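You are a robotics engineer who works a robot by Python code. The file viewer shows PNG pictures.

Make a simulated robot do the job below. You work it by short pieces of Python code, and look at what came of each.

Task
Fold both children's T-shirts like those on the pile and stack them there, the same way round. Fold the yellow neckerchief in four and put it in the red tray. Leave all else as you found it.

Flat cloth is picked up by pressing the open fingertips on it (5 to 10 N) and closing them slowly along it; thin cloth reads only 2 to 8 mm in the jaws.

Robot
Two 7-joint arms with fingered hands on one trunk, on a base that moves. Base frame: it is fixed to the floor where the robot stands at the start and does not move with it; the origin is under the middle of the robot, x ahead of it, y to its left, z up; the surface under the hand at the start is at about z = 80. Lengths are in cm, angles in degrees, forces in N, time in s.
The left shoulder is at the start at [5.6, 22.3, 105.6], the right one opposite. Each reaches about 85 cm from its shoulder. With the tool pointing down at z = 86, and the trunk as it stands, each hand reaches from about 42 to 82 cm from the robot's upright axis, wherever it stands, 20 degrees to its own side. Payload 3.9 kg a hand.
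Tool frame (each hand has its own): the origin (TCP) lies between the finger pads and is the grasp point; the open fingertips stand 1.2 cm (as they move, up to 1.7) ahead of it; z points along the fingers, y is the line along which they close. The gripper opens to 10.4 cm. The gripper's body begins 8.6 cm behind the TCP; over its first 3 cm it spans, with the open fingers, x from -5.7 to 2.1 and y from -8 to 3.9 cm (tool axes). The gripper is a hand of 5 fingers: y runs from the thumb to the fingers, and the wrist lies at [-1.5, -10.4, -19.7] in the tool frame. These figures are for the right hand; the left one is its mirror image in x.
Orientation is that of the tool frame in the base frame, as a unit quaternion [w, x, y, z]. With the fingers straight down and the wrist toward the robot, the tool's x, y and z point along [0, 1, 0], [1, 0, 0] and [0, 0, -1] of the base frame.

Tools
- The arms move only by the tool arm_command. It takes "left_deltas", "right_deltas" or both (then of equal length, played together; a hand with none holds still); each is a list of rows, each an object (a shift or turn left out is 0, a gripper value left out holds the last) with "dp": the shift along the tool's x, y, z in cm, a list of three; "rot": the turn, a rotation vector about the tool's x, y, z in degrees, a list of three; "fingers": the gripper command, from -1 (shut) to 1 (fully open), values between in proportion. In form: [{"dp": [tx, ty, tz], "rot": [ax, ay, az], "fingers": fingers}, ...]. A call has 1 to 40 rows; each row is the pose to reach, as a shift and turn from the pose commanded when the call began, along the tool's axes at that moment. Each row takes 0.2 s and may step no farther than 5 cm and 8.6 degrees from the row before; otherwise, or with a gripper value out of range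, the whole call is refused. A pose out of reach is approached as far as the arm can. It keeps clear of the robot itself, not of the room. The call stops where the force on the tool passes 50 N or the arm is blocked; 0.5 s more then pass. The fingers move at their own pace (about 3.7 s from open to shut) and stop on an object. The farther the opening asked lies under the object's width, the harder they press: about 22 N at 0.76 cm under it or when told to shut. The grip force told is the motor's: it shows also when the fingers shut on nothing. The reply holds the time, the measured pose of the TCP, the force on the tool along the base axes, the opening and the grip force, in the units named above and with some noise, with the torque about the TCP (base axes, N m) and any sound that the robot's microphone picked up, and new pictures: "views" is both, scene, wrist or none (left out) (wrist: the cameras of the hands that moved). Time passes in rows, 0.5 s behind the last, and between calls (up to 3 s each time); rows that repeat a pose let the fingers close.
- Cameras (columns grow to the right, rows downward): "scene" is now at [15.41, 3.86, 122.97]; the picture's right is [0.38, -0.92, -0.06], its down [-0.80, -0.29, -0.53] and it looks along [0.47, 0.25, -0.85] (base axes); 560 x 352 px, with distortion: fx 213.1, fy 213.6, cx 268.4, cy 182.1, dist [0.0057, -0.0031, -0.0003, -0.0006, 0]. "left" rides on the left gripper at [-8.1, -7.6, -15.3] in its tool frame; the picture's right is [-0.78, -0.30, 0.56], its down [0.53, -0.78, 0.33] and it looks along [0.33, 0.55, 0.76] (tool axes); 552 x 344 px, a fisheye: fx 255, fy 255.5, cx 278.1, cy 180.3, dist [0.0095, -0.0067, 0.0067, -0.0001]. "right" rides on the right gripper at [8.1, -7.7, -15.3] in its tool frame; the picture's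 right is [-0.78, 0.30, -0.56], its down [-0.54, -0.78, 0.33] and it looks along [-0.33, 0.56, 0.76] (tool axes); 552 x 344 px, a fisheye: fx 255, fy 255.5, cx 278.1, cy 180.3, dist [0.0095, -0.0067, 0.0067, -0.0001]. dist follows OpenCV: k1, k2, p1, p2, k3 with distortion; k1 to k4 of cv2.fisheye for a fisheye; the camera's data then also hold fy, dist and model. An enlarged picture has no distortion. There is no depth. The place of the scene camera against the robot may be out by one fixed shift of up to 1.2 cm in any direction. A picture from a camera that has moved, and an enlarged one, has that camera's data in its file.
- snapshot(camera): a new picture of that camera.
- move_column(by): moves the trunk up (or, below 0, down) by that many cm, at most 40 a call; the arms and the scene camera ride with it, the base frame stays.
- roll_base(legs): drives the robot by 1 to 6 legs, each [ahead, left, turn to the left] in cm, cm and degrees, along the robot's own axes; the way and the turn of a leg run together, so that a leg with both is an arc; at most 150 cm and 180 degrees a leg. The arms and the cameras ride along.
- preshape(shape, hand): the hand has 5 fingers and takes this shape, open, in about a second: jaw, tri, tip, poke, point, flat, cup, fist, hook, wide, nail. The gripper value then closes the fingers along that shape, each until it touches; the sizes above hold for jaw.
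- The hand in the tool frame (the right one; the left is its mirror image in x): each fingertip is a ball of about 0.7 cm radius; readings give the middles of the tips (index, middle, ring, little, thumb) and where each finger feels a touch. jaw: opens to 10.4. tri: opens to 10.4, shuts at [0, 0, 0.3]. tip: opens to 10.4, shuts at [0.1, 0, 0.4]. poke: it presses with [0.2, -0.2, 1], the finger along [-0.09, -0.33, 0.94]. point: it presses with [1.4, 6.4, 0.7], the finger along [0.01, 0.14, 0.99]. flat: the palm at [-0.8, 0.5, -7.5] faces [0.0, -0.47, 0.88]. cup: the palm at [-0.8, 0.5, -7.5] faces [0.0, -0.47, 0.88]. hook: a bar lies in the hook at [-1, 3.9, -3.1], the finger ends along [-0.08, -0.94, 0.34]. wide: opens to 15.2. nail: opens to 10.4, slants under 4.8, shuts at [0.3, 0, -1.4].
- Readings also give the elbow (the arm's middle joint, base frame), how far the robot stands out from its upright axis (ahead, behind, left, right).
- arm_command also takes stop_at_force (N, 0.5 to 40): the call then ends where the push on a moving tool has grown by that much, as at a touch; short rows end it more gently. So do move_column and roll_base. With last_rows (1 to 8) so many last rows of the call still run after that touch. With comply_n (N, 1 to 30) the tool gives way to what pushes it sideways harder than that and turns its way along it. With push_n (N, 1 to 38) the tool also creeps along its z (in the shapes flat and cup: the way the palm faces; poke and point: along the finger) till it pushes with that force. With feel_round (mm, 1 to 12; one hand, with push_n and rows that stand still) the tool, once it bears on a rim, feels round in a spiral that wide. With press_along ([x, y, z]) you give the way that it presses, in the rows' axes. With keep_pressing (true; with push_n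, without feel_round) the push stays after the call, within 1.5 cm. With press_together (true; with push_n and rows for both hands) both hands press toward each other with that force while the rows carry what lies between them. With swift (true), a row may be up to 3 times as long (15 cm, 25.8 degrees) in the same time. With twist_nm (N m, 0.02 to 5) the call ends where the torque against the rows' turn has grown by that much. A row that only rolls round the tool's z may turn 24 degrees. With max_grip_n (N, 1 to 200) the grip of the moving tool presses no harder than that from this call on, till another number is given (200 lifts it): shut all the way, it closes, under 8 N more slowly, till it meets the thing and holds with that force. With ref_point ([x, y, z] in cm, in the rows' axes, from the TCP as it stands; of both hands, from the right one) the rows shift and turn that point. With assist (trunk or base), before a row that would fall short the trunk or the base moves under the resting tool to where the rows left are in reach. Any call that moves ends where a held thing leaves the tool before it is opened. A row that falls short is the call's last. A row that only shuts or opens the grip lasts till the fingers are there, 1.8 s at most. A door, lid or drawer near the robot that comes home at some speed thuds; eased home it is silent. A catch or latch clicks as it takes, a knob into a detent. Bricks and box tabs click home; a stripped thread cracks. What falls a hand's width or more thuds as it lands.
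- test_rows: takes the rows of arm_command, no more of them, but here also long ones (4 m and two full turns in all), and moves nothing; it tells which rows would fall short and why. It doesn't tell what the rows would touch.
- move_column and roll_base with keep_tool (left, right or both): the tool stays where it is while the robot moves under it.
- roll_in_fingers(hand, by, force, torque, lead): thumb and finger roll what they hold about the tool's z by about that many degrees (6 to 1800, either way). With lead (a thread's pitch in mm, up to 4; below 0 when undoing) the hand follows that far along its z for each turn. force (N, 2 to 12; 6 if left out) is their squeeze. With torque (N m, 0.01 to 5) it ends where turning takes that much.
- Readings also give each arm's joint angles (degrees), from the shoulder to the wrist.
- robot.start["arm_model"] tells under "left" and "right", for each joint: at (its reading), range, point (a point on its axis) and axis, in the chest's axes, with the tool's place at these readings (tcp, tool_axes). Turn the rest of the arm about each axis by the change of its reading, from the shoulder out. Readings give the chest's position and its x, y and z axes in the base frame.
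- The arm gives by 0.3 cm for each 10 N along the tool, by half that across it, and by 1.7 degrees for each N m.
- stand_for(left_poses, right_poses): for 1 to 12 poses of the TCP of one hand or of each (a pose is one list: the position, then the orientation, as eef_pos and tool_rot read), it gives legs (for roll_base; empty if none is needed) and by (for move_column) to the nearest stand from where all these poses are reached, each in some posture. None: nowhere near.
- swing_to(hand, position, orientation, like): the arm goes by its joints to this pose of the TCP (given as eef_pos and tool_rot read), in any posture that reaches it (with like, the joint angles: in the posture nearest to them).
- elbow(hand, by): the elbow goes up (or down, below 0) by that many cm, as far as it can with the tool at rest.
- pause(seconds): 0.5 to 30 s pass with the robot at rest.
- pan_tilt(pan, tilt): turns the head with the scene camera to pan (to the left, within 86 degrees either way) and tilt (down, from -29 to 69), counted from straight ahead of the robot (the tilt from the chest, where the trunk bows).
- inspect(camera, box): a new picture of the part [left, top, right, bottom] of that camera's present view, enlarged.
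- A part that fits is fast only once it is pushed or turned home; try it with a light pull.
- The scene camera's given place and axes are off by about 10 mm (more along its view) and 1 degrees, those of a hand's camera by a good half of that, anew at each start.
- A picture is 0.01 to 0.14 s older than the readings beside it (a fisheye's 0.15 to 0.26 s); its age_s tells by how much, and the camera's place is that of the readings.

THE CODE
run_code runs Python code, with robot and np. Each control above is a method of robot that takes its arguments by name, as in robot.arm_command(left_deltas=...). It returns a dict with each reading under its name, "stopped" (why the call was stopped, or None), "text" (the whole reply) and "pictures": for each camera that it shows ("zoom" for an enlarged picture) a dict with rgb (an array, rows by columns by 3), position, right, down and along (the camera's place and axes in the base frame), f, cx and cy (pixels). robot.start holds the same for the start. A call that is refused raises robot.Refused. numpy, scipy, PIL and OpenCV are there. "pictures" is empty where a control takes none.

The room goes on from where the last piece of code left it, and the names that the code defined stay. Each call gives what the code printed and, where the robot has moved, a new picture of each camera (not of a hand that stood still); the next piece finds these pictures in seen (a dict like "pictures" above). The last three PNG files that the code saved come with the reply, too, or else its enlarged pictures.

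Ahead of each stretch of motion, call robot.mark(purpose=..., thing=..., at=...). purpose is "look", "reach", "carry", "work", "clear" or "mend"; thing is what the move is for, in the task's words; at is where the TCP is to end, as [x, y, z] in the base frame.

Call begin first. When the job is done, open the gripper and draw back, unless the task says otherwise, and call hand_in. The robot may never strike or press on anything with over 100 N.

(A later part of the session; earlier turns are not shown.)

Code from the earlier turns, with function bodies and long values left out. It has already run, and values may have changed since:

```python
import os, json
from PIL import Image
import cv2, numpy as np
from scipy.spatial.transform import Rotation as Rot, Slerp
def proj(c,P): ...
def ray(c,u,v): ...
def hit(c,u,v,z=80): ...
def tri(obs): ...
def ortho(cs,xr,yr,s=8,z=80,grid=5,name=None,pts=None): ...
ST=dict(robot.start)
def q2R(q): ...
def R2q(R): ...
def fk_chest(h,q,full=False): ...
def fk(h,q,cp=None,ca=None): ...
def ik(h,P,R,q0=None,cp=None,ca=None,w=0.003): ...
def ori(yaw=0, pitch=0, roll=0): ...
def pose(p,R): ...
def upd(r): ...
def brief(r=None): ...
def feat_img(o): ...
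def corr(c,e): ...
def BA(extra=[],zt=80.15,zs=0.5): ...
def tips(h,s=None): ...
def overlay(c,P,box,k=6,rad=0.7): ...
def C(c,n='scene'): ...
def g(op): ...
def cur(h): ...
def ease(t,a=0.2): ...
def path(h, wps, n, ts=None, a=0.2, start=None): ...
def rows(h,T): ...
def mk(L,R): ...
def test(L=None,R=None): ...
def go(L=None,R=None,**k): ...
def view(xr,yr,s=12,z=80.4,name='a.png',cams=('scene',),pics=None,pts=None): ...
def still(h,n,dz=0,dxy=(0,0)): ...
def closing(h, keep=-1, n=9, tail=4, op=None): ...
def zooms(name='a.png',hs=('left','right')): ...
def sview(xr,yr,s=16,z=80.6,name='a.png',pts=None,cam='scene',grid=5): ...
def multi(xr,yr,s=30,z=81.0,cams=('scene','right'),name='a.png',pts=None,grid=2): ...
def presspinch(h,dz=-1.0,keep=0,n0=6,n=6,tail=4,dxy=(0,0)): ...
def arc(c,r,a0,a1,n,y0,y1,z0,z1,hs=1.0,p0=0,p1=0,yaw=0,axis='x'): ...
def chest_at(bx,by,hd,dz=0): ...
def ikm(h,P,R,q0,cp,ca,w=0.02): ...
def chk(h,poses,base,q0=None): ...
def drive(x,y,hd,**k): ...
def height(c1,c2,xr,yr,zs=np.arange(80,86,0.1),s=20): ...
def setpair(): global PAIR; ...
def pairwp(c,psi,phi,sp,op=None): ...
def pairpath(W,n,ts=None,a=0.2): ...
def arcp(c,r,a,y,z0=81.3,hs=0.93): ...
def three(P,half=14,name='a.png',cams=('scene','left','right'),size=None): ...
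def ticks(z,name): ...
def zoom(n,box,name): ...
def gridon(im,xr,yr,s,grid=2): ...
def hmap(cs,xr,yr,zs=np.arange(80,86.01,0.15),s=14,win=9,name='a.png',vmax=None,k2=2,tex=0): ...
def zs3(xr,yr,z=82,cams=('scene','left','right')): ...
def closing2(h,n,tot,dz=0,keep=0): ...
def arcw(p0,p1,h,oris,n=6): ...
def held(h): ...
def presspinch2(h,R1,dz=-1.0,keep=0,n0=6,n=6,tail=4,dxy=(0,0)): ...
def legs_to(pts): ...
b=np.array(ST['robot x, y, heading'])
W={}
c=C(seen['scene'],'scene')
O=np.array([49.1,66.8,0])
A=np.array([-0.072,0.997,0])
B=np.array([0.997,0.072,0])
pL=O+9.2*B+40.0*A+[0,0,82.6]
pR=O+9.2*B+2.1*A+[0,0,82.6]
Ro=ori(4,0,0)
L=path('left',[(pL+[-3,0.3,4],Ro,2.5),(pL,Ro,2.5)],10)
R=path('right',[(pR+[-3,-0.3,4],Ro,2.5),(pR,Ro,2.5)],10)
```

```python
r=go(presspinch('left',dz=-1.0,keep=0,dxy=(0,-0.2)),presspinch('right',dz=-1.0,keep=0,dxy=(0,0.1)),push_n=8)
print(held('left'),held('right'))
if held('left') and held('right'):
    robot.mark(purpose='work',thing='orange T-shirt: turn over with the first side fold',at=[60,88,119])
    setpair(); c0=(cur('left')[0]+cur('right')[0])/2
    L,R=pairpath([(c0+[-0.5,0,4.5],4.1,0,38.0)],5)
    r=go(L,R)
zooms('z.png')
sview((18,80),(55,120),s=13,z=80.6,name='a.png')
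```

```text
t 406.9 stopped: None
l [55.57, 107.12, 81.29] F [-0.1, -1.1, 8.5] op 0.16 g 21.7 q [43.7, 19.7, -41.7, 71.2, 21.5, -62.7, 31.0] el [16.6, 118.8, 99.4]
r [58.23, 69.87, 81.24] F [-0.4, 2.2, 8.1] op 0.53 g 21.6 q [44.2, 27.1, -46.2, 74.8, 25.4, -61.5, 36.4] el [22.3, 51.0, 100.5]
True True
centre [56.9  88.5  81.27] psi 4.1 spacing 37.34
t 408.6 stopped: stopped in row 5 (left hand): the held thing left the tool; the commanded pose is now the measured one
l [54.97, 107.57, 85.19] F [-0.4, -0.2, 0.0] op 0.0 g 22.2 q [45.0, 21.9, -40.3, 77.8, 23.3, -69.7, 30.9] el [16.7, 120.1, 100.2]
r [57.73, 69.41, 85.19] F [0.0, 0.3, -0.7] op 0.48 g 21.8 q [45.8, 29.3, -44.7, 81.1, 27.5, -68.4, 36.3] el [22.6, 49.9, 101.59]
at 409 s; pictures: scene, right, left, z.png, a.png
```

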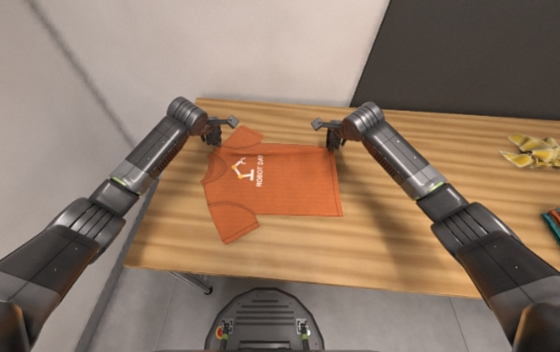

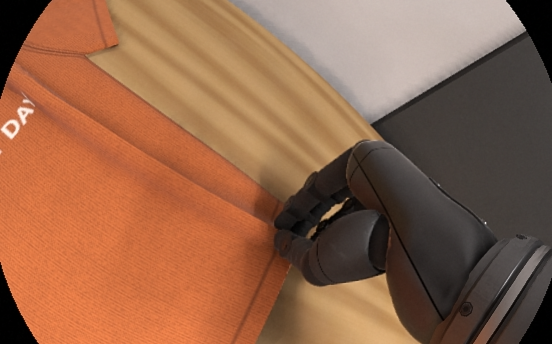

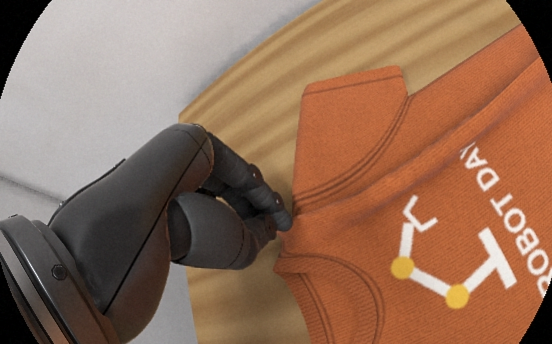

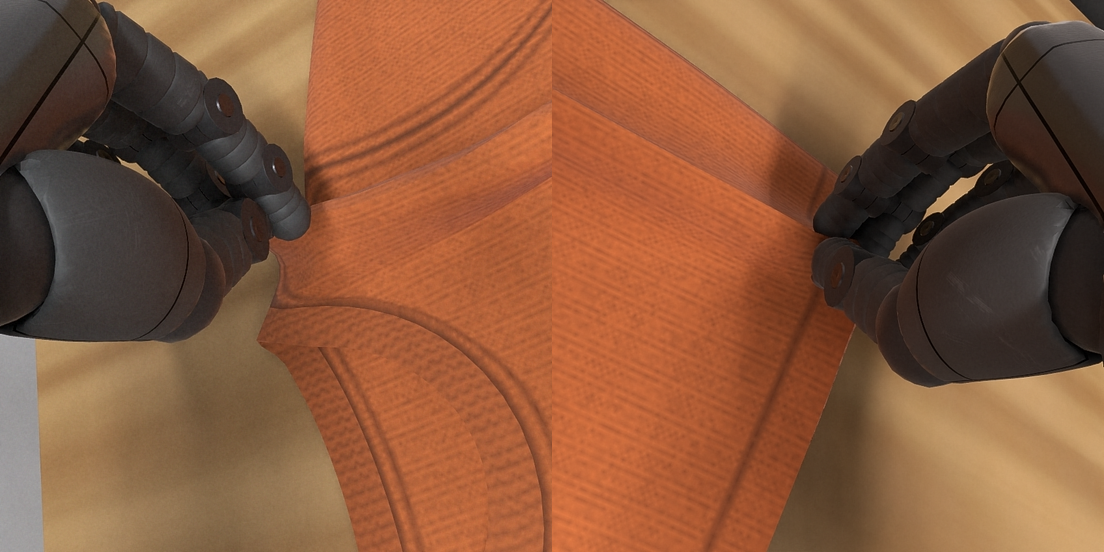

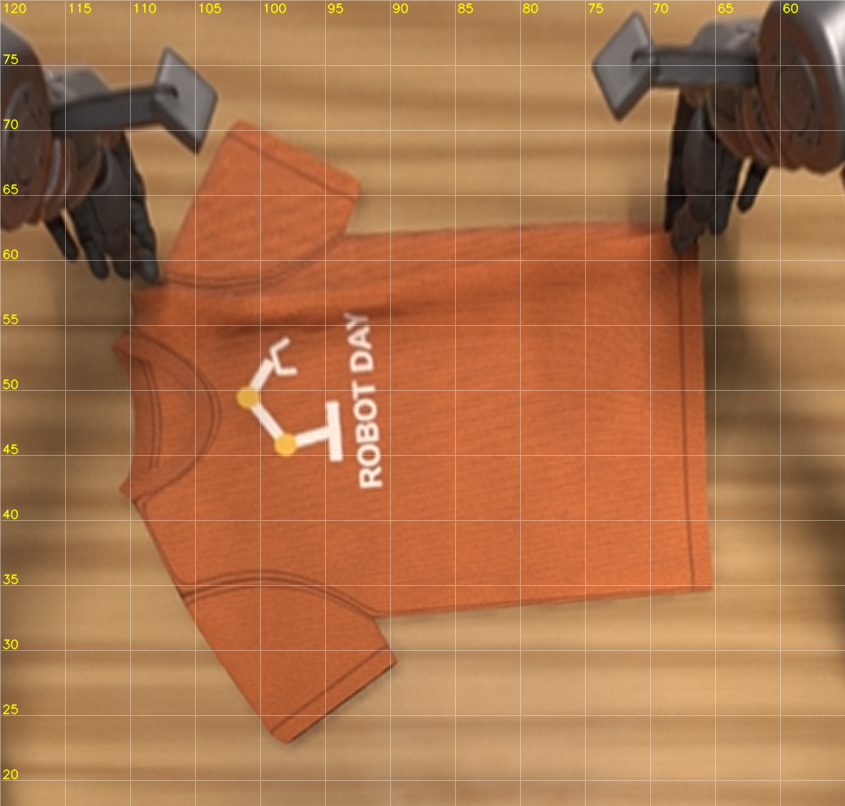

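```python
multi((44,68),(92,116),s=26,z=81.8,cams=('scene','left'),grid=2,pts=[tips('left')[0],tips('left')[4]])
print(np.round(tips('left'),1))
```

```text
[[ 55.1 107.1  85. ]
 [ 55.5 108.9  84.9]
 [ 55.  110.4  85.1]
 [ 55.1 111.8  86.4]
 [ 55.5 107.9  85.3]]
at 409 s; pictures: a.png
```

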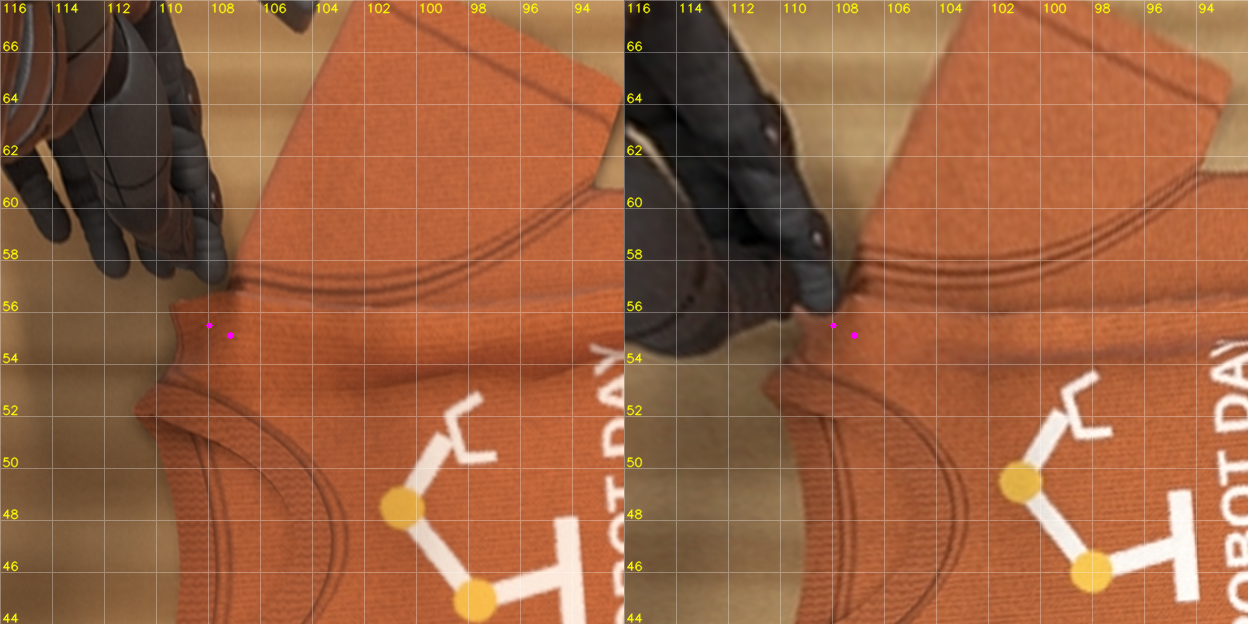

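```python
robot.mark(purpose='mend',thing='orange T-shirt, shoulder: pinch again',at=[55.6,106,81.3])
Ro=ori(4,0,0)
L=path('left',[((55.5,106.5,85.2),Ro,2.6),((55.6,106.0,82.6),Ro,2.6)],8,ts=[5,8],a=0)
r=go(L,None)
print(np.round(tips('left'),1))
z1=robot.inspect(camera='left',box=[180,150,380,320])['pictures']['zoom']['rgb']
r=go(presspinch('left',dz=-1.0,keep=0),None,push_n=7)
z2=robot.inspect(camera='left',box=[180,150,380,320])['pictures']['zoom']['rgb']
Image.fromarray(np.hstack([z1,z2])).save('z.png')
```

```text
t 411.2 stopped: None
l [55.57, 105.96, 82.61] F [-0.2, -0.3, 0.0] op 2.51 g 0.0 q [44.5, 18.8, -41.4, 73.2, 20.9, -66.1, 31.6] el [17.0, 118.4, 99.6]
r [57.72, 69.39, 85.16] F [0.0, 0.4, -0.6] op 0.48 g 22.0 q [45.7, 29.3, -44.7, 81.1, 27.5, -68.3, 36.3] el [22.6, 49.9, 101.59]
[[ 57.6 105.5  82.2]
 [ 57.5 107.2  82.2]
 [ 57.4 108.8  82.7]
 [ 57.4 110.4  83.9]
 [ 53.5 105.9  82.2]]
t 415.4 stopped: None
l [55.73, 105.99, 81.32] F [0.0, 0.5, 6.8] op 0.6 g 21.5 q [43.7, 18.3, -41.5, 71.2, 20.0, -63.6, 31.5] el [16.8, 118.1, 99.2]
r [57.71, 69.39, 85.17] F [0.1, 0.2, -0.7] op 0.48 g 22.4 q [45.8, 29.3, -44.7, 80.9, 27.5, -68.3, 36.3] el [22.6, 49.9, 101.59]
at 415 s; pictures: scene, left, z.png
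```

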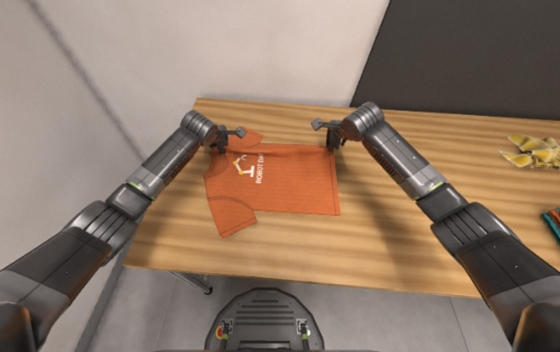

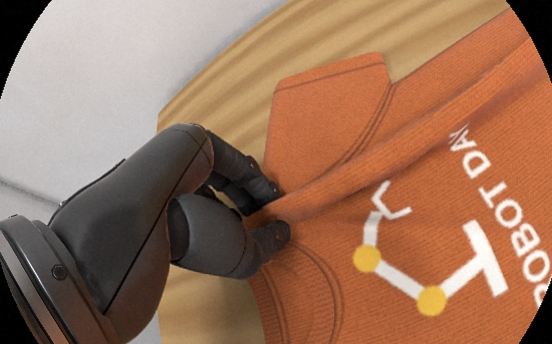

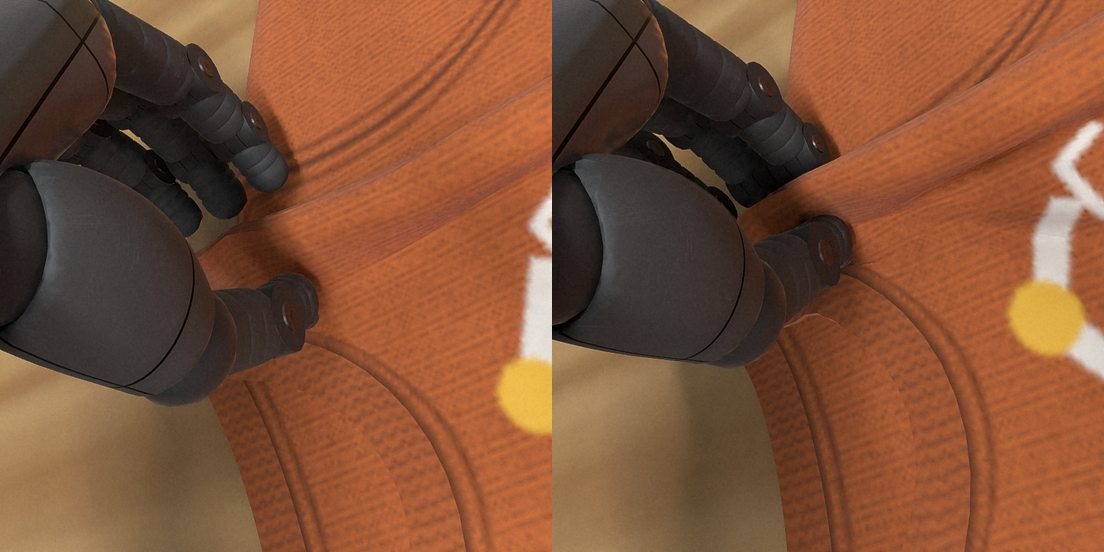

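```python
robot.mark(purpose='work',thing='orange T-shirt: turn over with the first side fold',at=[66,90,118.5])
pl,Rl=cur('left'); pr,Rr=cur('right')
sp=36.55
Z=lambda a: Rot.from_euler('z',a,degrees=True)
PAIR={'left':Z(-4)*Rl,'right':Z(-4)*Rr}
L,R=pairpath([((56.5,87.7,88),3.3,0,sp),((56.5,87.2,99),4.5,8,sp),((60,86,111),5.5,20,sp),((65.5,85.2,118.5),5.5,28,sp)],22)
print(test(L,R)[:80])
d=[np.linalg.norm(l[0]-r_[0]) for l,r_ in zip(L,R)]; print(np.round(d,1))
# check the lay-down from the planned stand
th=32; bb=np.array([np.cos(np.radians(th)),np.sin(np.radians(th)),0]); aa=np.array([-bb[1],bb[0],0]); b0=np.array([0,42,0])
for i,h in enumerate(['left','right']):
    w=[pairwp(b0+d_*bb-6*aa+[0,0,z],th,ph,sp)[i] for d_,z,ph in [(74,116,28),(60,105,30),(45,92,33),(37.5,83,35)]]
    chk(h,[(x[0],x[1]) for x in w],(0,42,th))
```

```text
left max step 2.51 2.1
right max step 2.33 2.1
every row is in reach
left fingertips at the last pose, as now bent (base frame): [[65.1, 103.1, 118.2], [64.8, 104.7, 118.2], [64.2, 106.4, 118.3], [63.6, 107.8, 119.4], [63.6, 103.3, 117.7]]
right fingertips at the last pose, as now bent (base frame): [[68.2, 67.4, 118.6], [68.0, 66.0, 118.7], [67.8, 64.3, 118.7], [67.5, 62.8, 119.9], [67.0, 66.9, 118.4]]
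every row is in reach
left fingertips at the last pose, as now bent (base frame)
[36.8 36.7 36.6 36.6 36.5 36.5 36.5 36.5 36.5 36.5 36.5 36.5 36.5 36.5 36.5 36.6 36.6 36.6 36.6 36.6 36.6 36.6]
   l [ 56.  92. 116.] err 0.0 margin 35 [ 75.  12. -41.  66.  16. -65.  33.] el [ 13.  83. 114.]
   l [ 44.  84. 105.] err 0.0 margin 37 [ 49.  26. -43. 107.   4. -76.  48.] el [  3.  85. 102.]
   l [32. 76. 92.] err 0.0 margin 16 [ 18.  34. -50. 128. -25. -72.  62.] el [-12.  81.  95.]
   l [25. 72. 83.] err 0.0 margin 21 [  1.  36. -56. 123. -50. -64.  79.] el [-19.  78.  94.]
   r [ 76.  61. 116.] err 0.0 margin 49 [ 74.  26. -40.  68.  30. -60.  25.] el [ 45.  28. 114.]
   r [ 64.  53. 105.] err 0.0 margin 35 [ 45.  43. -36. 109.  18. -64.  44.] el [ 40.  15. 105.]
   r [51. 45. 92.] err 0.0 margin 14 [  3.  51. -30. 130. -14. -55.  64.] el [ 29.   4. 100.]
   r [45. 41. 83.] err 0.0 margin 19 [-18.  48. -29. 125. -46. -44.  84.] el [21.  1. 99.]
at 415 s; pictures: scene
```

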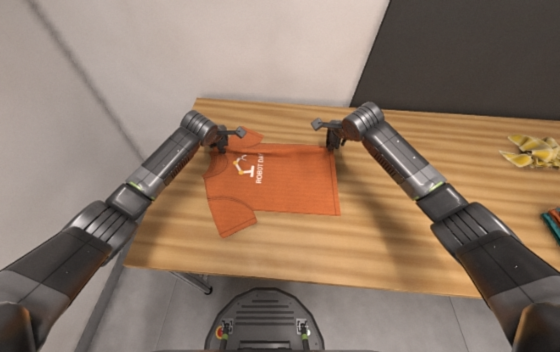

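```python
r=go(L,R)
p=robot.snapshot(camera='scene')['pictures']['scene']
Image.fromarray(p['rgb']).resize((1120,704),Image.LANCZOS).save('s.png')
```

```text
t 420.8 stopped: None
l [63.94, 103.5, 117.99] F [-0.1, -0.5, -0.4] op 0.35 g 22.4 q [71.1, 13.9, -36.2, 80.4, 14.5, -76.6, 32.8] el [25.2, 116.6, 112.0]
r [67.31, 67.06, 118.55] F [0.8, 0.1, -1.6] op 0.48 g 22.4 q [71.1, 29.8, -35.2, 82.3, 28.9, -70.8, 26.7] el [28.8, 50.0, 113.1]
at 421 s; pictures: scene, right, left, s.png
```

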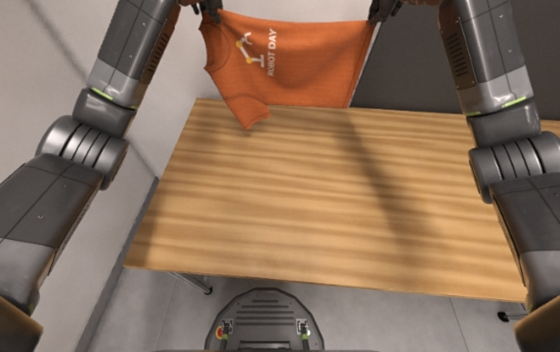

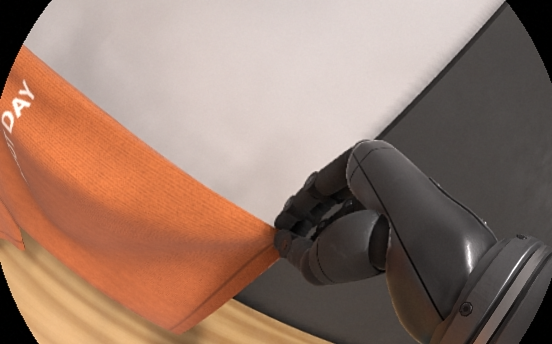

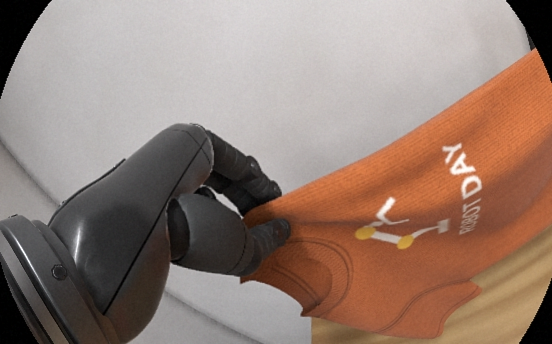

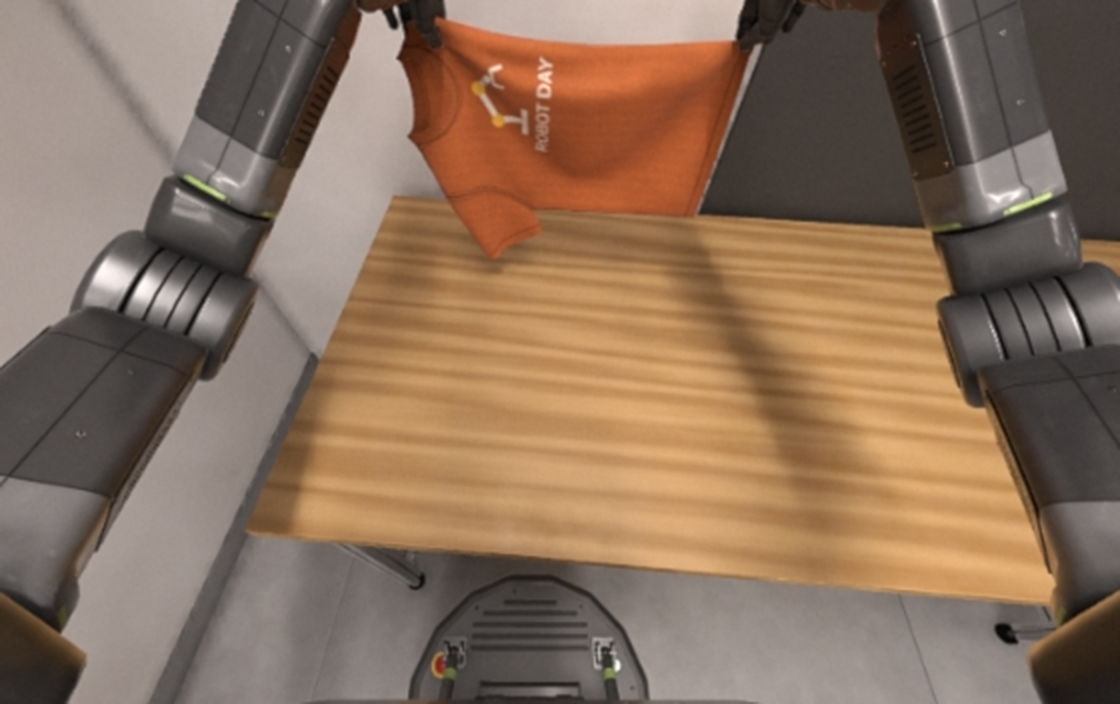

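```python
r=drive(0,46,32)
setpair()
p=robot.snapshot(camera='scene')['pictures']['scene']
Image.fromarray(p['rgb']).resize((1120,704),Image.LANCZOS).save('s.png')
zoom('scene',[180,0,400,150],'z.png')
```

```text
t 424.4 stopped: None
l [52.61, 93.16, 117.97] F [0.1, -0.6, -0.2] op 0.35 g 22.4 q [71.0, 14.0, -36.1, 80.5, 14.5, -76.6, 32.7] el [12.1, 87.7, 112.0]
r [71.85, 61.92, 118.52] F [0.8, 0.5, -1.4] op 0.48 g 22.2 q [71.1, 29.9, -35.2, 82.3, 28.9, -70.8, 26.7] el [44.9, 29.5, 113.1]
base [0.68, 46.13, 31.9]
centre [ 62.23  77.54 118.25] psi 31.6 spacing 36.69
at 425 s; pictures: scene, right, left, s.png, z.png
```

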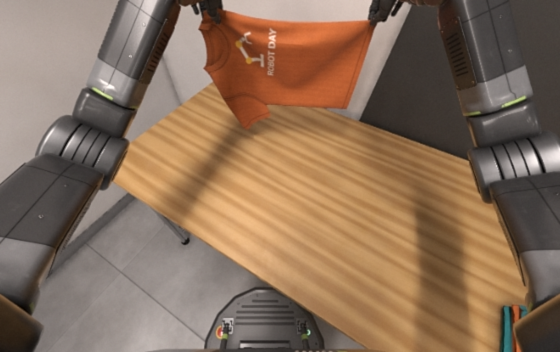

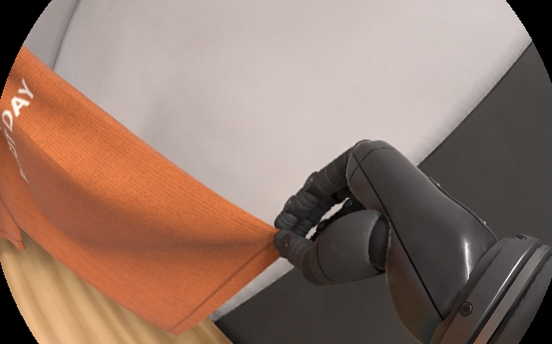

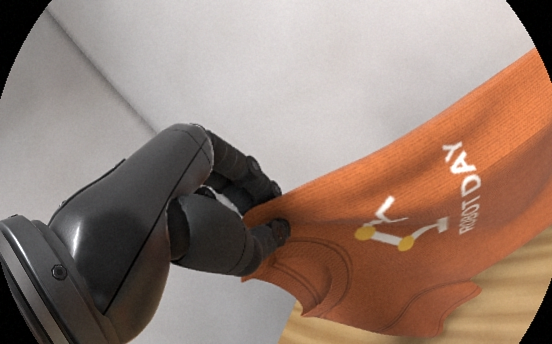

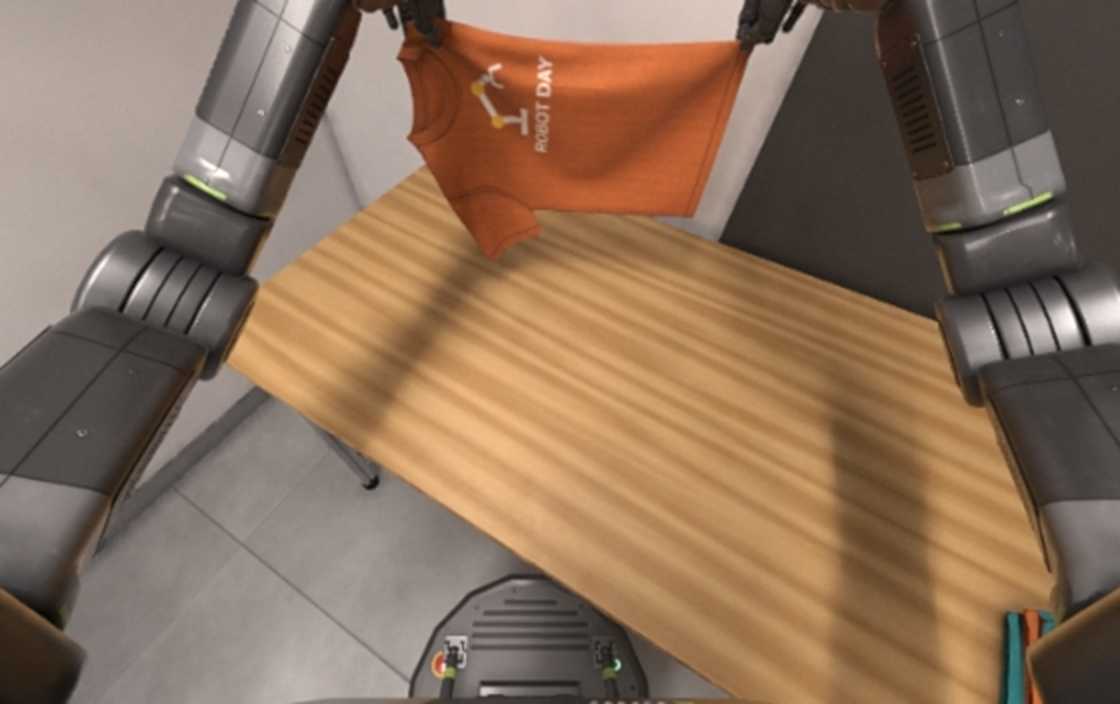

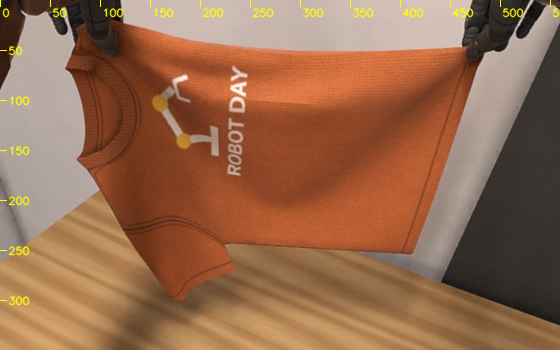

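```python
cs=C(robot.snapshot(camera='scene')['pictures']['scene'],'scene'); cl=C(robot.snapshot(camera='left')['pictures']['left'],'left'); cr=C(robot.snapshot(camera='right')['pictures']['right'],'right')
th=31.9; bb=np.array([np.cos(np.radians(th)),np.sin(np.radians(th)),0]); aa=np.array([-bb[1],bb[0],0]); b0=np.array([0.68,46.13,0])
def loc(p): p=np.array(p[0] if isinstance(p,tuple) else p); return np.round([(p-b0)@bb,(p-b0)@aa,p[2]],1)
for nm,a_,b_ in [('tip',(248,129.5),(cl,439,340)),('under corner',(270.5,116),(cl,483,288)),('hem corner',(347.5,108),(cr,180,335))]:
    t=tri([(cs,*a_),b_]); print(nm,t,loc(t))
print(loc(cur('left')[0]),loc(cur('right')[0]))
zoom('left',[380,250,520,344],'z.png')
```

```text
tip (array([52.94, 86.87, 86.85]), [0.21103649979448444, 0.21103649979448813]) [65.9  7.  86.9]
under corner (array([59.51, 81.3 , 90.72]), [0.2016735754843298, 0.20167357548432596]) [68.5 -1.2 90.7]
hem corner (array([72.6 , 59.86, 94.48]), [0.10463041665323751, 0.10463041665325006]) [ 68.3 -26.3  94.5]
[ 68.9  12.5 118. ] [ 68.8 -24.2 118.5]
at 425 s; pictures: z.png
```

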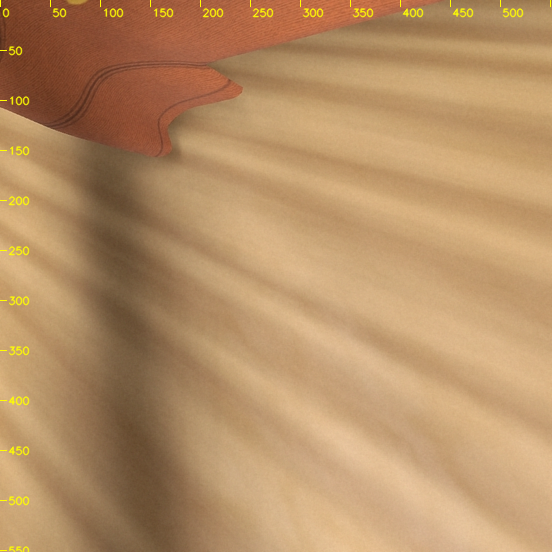

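```python
robot.mark(purpose='work',thing='orange T-shirt: lay it face down, first side folded',at=list(np.round(b0+37.5*bb-6*aa+[0,0,83],1)))
def P(d,l,z): return b0+d*bb+l*aa+np.array([0,0,z])
W=[(P(73.5,-6,115.5),th,0,36.8),(P(75,-6,112.8),th,0,36.9),(P(65,-6,108.3),th,2,37.0),(P(56,-6,101.5),th,3,37.0),(P(46,-6,92.0),th,5,37.0),(P(40.5,-6,86.0),th,7,37.0),(P(37.5,-6,83.3),th,7,37.0)]
L,R=pairpath(W,30,a=0.15)
print(test(L,R)[:80])
r=go(L,R)
def rview(dr,lr,s=13,z=80.6,name='a.png',cam='scene',pts=None,grid=5):
    cs_=[P(d,l,0) for d in dr for l in lr]; cs_=np.array(cs_)
    return sview((cs_[:,0].min(),cs_[:,0].max()),(cs_[:,1].min(),cs_[:,1].max()),s=s,z=z,name=name,cam=cam,pts=pts,grid=grid)
sview((12,80),(30,105),s=13,z=80.8)
```

```text
left max step 2.78 0.5
right max step 2.78 0.5
every row is in reach
left fingertips at the last pose, as now bent (base frame): [[27.4, 76.6, 83.6], [26.1, 77.9, 83.5], [24.7, 79.1, 83.5], [23.5, 80.1, 84.6], [26.0, 76.2, 83.1]]
right fingertips at the last pose, as now bent (base frame): [[46.1, 45.9, 83.5], [46.6, 44.5, 83.5], [47.2, 42.9, 83.5], [47.4, 41.4, 84.6], [45.3, 44.9, 83.0]]
every row is in reach
left fingertips at the last pose, as now bent (base frame)
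t 432.1 stopped: None
l [26.01, 76.51, 83.35] F [0.1, 0.0, -0.3] op 0.32 g 21.9 q [-1.0, 33.5, -51.5, 122.9, -48.5, -61.8, 74.8] el [-19.0, 80.1, 93.2]
r [45.51, 45.15, 83.32] F [1.1, 0.3, -1.5] op 0.48 g 22.0 q [-20.9, 42.5, -21.7, 124.8, -40.2, -38.9, 74.2] el [18.3, 5.6, 97.8]
at 432 s; pictures: scene, right, left, a.png
```

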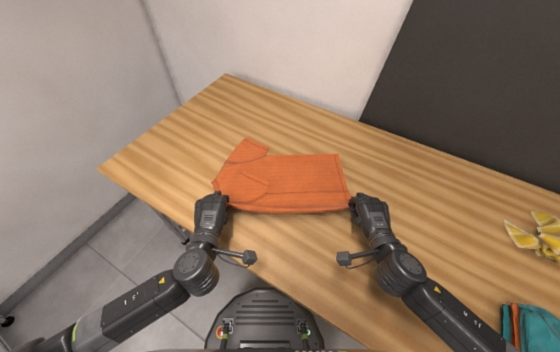

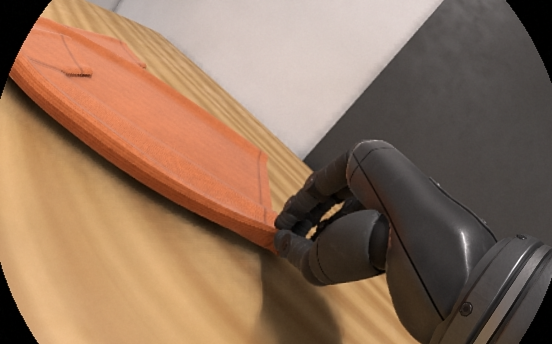

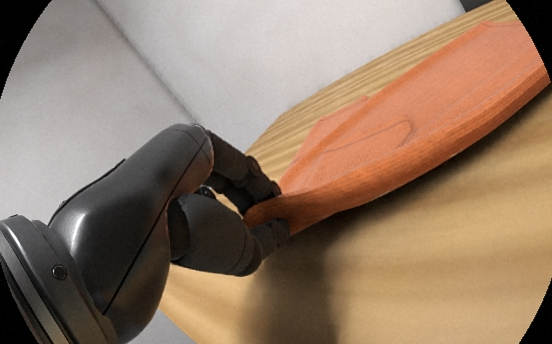

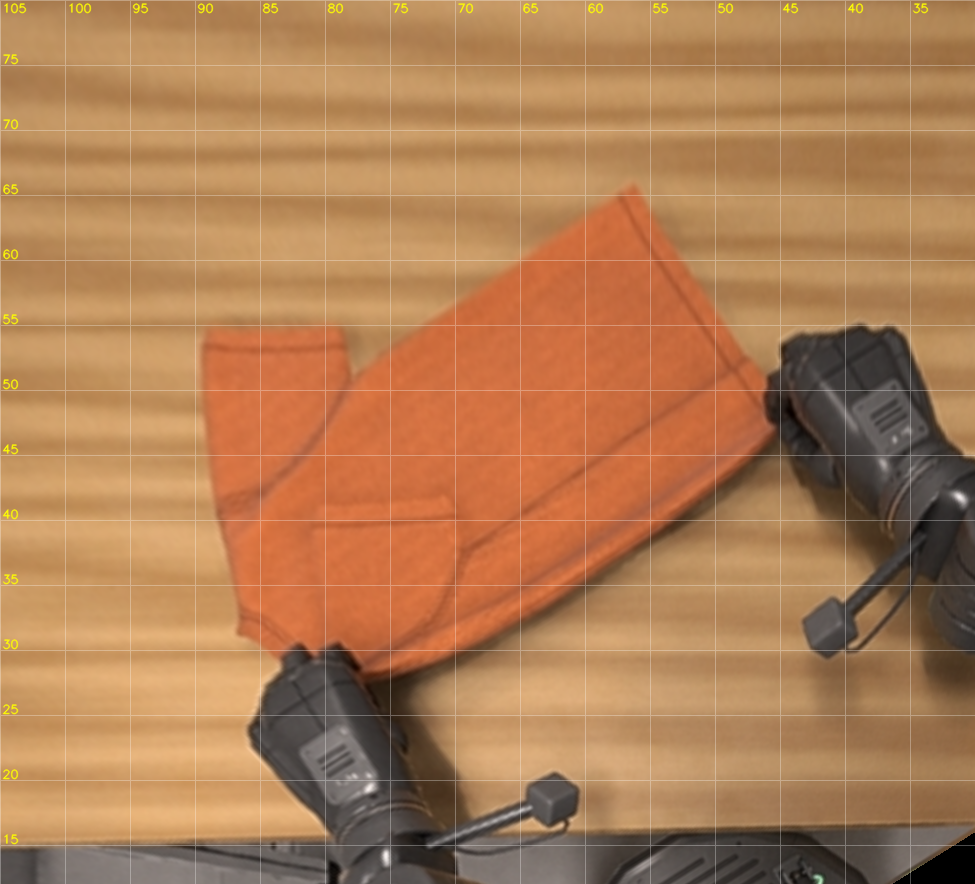

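```python
def toloc(c):
    M=np.array([bb,aa,[0,0,1.]]); d=dict(c); d['position']=M@(np.asarray(c['position'])-b0)
    for k in ('right','down','along'): d[k]=M@np.asarray(c[k])
    return d
def lview(xr,yr,s=16,z=80.8,name='a.png',pts=None,cam='scene',grid=2):
    c=toloc(C(robot.snapshot(camera=cam)['pictures'][cam],cam))
    X,Y=np.meshgrid(np.linspace(*xr,9),np.linspace(*yr,9)); u,v=proj(c,np.stack([X,Y,0*X+z],-1)); m=u>-900
    h,w=c['rgb'].shape[:2]
    b=[int(max(0,u[m].min()-3)),int(max(0,v[m].min()-3)),int(min(w,u[m].max()+3)),int(min(h,v[m].max()+3))]
    zc=toloc(C(robot.inspect(camera=cam,box=b)['pictures']['zoom'],cam))
    ortho([c,zc],xr,yr,s=s,z=z,name=name,pts=pts,grid=grid); return zc
def lmulti(xr,yr,s=20,z=81.0,cams=('scene','right'),name='a.png',pts=None,grid=2):
    ims=[]; out=[]
    for n in cams:
        out.append(lview(xr,yr,s=s,z=z,name='t.png',cam=n,pts=pts,grid=grid)); ims.append(np.array(Image.open('t.png')))
    os.remove('t.png'); Image.fromarray(np.hstack(ims)).save(name); return out
lview((30,76),(-32,24),s=20,z=81.0,pts=[loc(cur(h)[0]) for h in ('left','right')])
zooms('z.png')
```

```text
at 432 s; pictures: a.png, z.png
```

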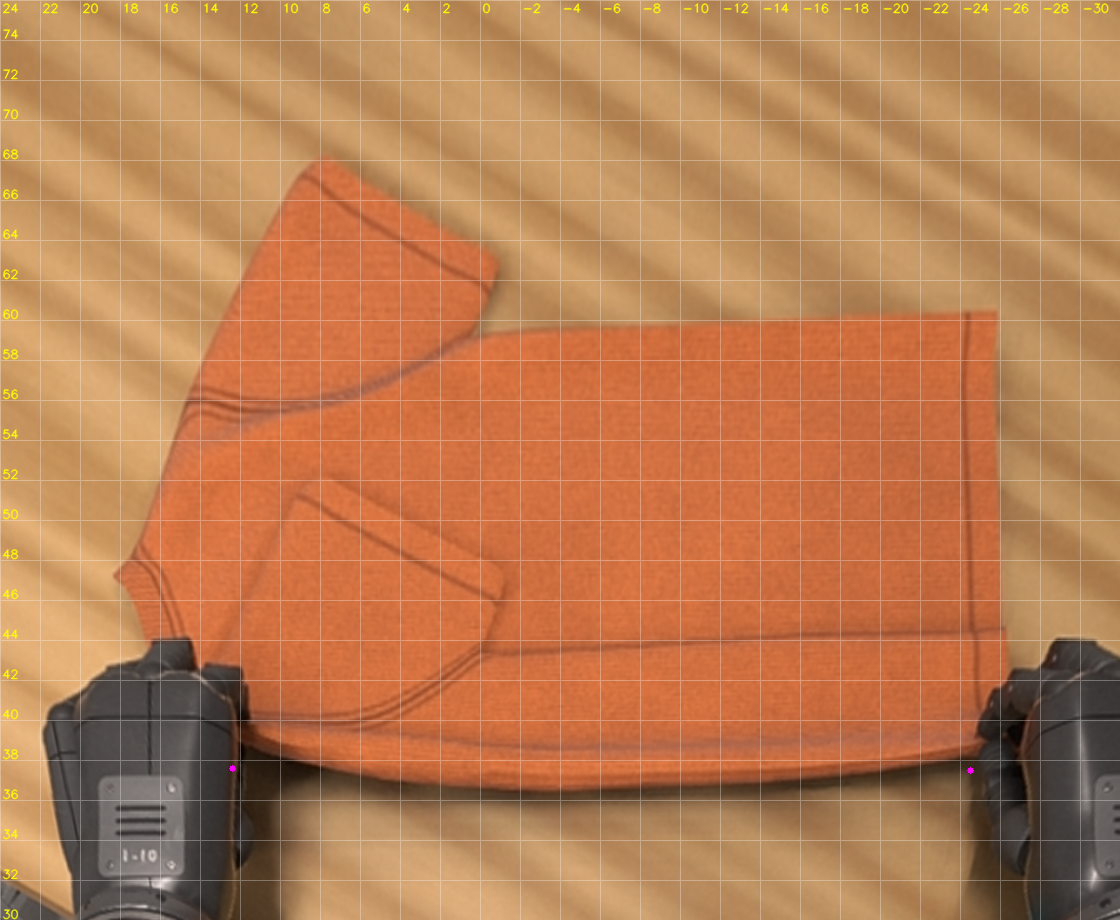

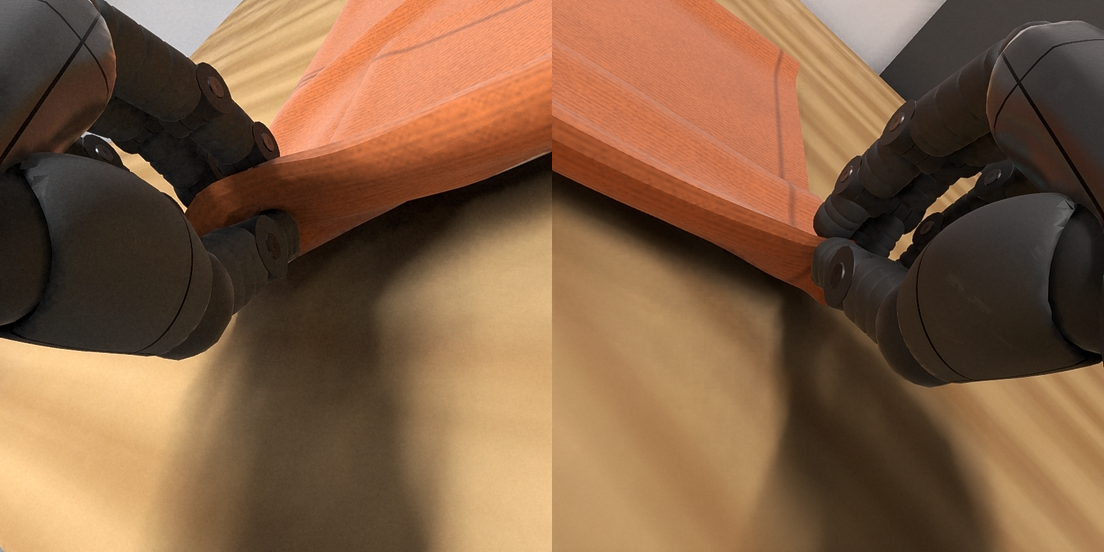

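```python
robot.mark(purpose='clear',thing='orange T-shirt, near fold',at=list(np.round(P(35,-6,88),1)))
W={}
for h in ('left','right'):
    p,R=cur(h)
    W[h]=path(h,[(p-1.3*bb+[0,0,-0.9],R,0),(p-2.0*bb+[0,0,-0.5],R,2.2),(p-3.0*bb+[0,0,2.0],R,2.5),(p-1.5*bb+[0,0,5.5],Rot.from_rotvec(aa*np.radians(6))*R,2.5)],13,ts=[3,8,10.5,13],a=0)
print(test(W['left'],W['right'])[:80])
r=go(W['left'],W['right'])
lview((30,76),(-32,24),s=20,z=80.7)
```

```text
left max step 1.79 2.4
right max step 1.79 2.4
every row is in reach
left fingertips at the last pose, as now bent (base frame): [[26.1, 75.9, 88.9], [24.8, 77.1, 88.9], [23.5, 78.3, 89.0], [22.3, 79.4, 90.1], [24.7, 75.4, 88.6]]
right fingertips at the last pose, as now bent (base frame): [[44.9, 45.1, 88.9], [45.3, 43.8, 88.9], [45.9, 42.1, 88.9], [46.3, 40.7, 90.2], [44.0, 44.1, 88.6]]
every row is in reach
left fingertips at the last pose, as now bent (base frame)
t 435.3 stopped: None
l [24.73, 75.76, 88.82] F [-0.2, -0.4, 0.1] op 2.42 g 0.1 q [2.2, 33.6, -49.3, 135.8, -33.9, -73.9, 61.0] el [-17.6, 81.1, 93.2]
r [44.22, 44.43, 88.78] F [0.7, 0.1, -1.6] op 2.42 g 0.1 q [-17.6, 52.0, -21.4, 138.0, -21.2, -53.2, 66.0] el [22.5, 3.7, 101.0]
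at 435 s; pictures: scene, right, left, a.png
```

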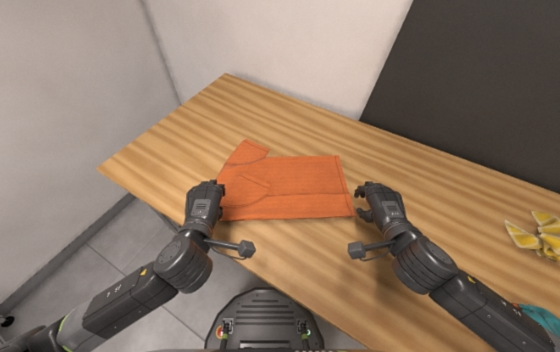

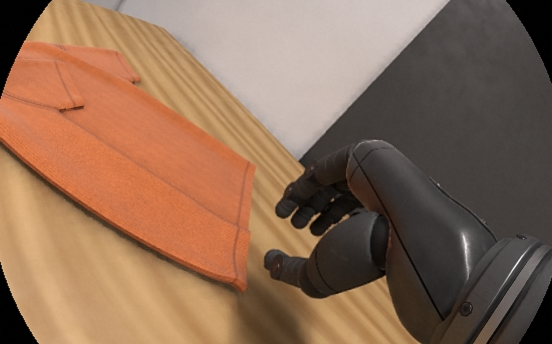

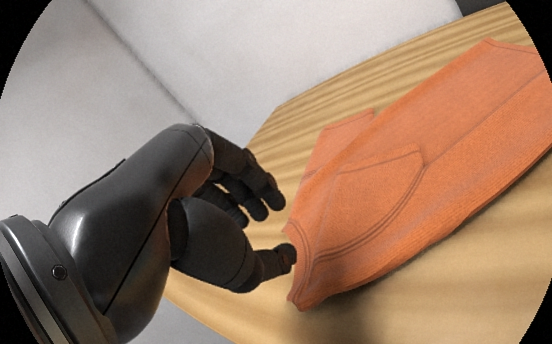

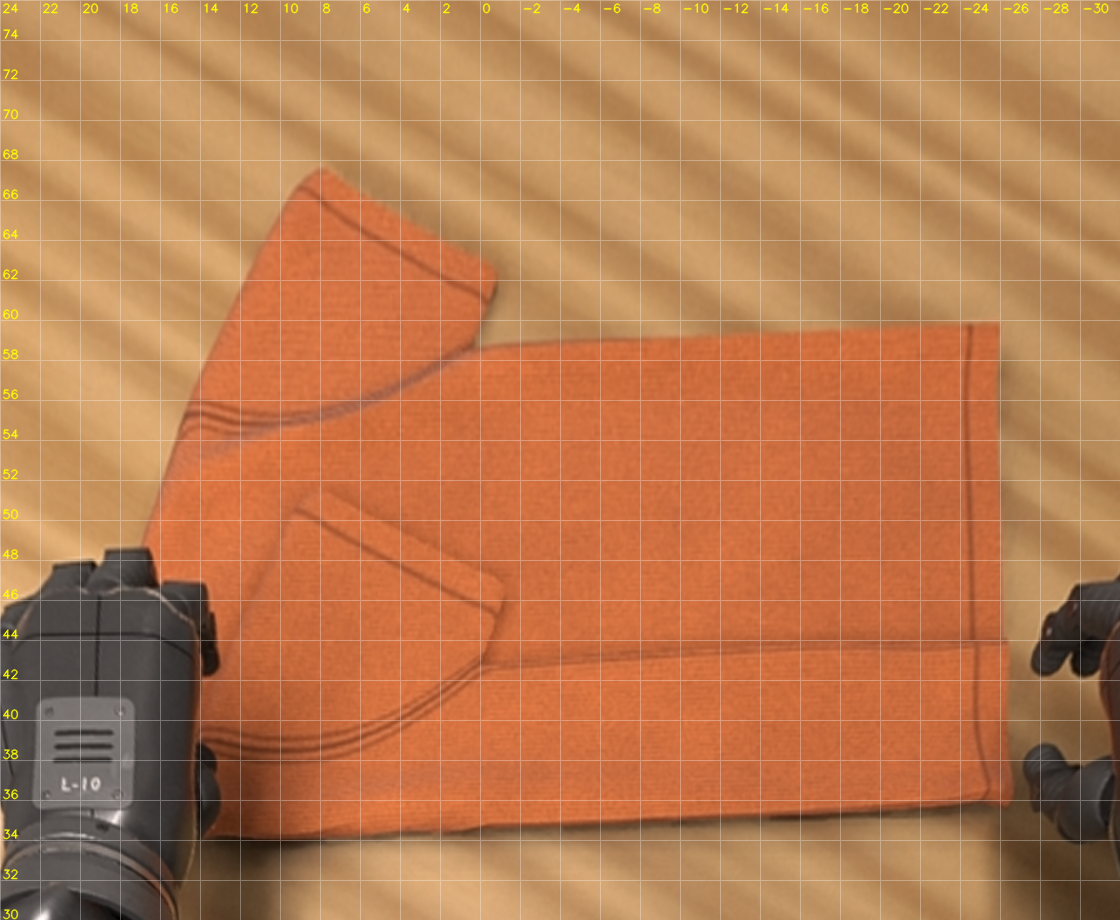

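```python
gL=P(63.6,6.4,82.6); gR=P(56.9,-23.7,82.6)
robot.mark(purpose='reach',thing='orange T-shirt, far sleeve and hem corner',at=list(np.round(gL,1)))
Ro=ori(th+2.5,0,0)
L=path('left',[(P(52,9,89),ori(th+2.5,10,0),2.5),(gL+[0,0,2.5]-1.0*bb,Ro,2.5),(gL,Ro,2.5)],14); R=path('right',[(P(47,-24,88.5),ori(th+2.5,10,0),2.4),(gR+[0,0,2.5]-1.0*bb,Ro,2.3),(gR,Ro,2.3)],14)
print(test(L,R)[:80])
r=go(L,R)
print([loc(t) for t in tips('left')],[loc(t) for t in tips('right')])
a=lview((44,72),(-4,22),s=24,z=80.6,name='t1.png',cam='left',pts=[loc(t) for t in tips('left')[[0,1,4]]])
a=lview((44,72),(-32,-8),s=24,z=80.6,name='t2.png',cam='right',pts=[loc(t) for t in tips('right')[[0,1,4]]])
Image.fromarray(np.hstack([np.array(Image.open('t1.png')),np.array(Image.open('t2.png'))])).save('a.png'); os.remove('t1.png'); os.remove('t2.png')
lview((30,76),(-32,24),s=18,z=80.7,name='b.png')
```

```text
left max step 3.03 3.2
right max step 2.31 3.6
every row is in reach
left fingertips at the last pose, as now bent (base frame): [[53.1, 85.7, 82.1], [52.2, 87.1, 82.1], [51.3, 88.5, 82.5], [50.7, 89.8, 83.7], [49.6, 84.0, 82.2]]
right fingertips at the last pose, as now bent (base frame): [[62.8, 57.6, 82.2], [63.7, 56.2, 82.2], [64.7, 54.8, 82.7], [65.7, 53.8, 84.0], [59.9, 54.9, 82.3]]
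every row is in reach
left fingertips at the last pose, as now bent (base frame)
t 439.4 stopped: None
l [51.23, 85.13, 82.58] F [0.1, -0.2, -0.1] op 2.42 g 0.1 q [49.3, 2.1, -39.5, 57.3, 8.3, -65.9, 37.0] el [11.4, 79.1, 100.8]
r [61.52, 56.0, 82.62] F [-0.1, 0.0, -0.3] op 2.3 g 0.1 q [37.6, 32.4, -38.2, 84.8, 28.7, -64.9, 28.5] el [37.4, 23.4, 99.6]
[array([65.4,  5.9, 82.2]), array([65.5,  7.6, 82.2]), array([65.4,  9.3, 82.6]), array([65.5, 10.7, 83.8]), array([61.5,  6.4, 82.3])] [array([ 58.7, -23.1,  82.2]), array([ 58.7, -24.8,  82.2]), array([ 58.8, -26.5,  82.5]), array([ 59.1, -28.1,  83.9]), array([ 55. , -23.9,  82.3])]
at 439 s; pictures: scene, right, left, a.png, b.png
```

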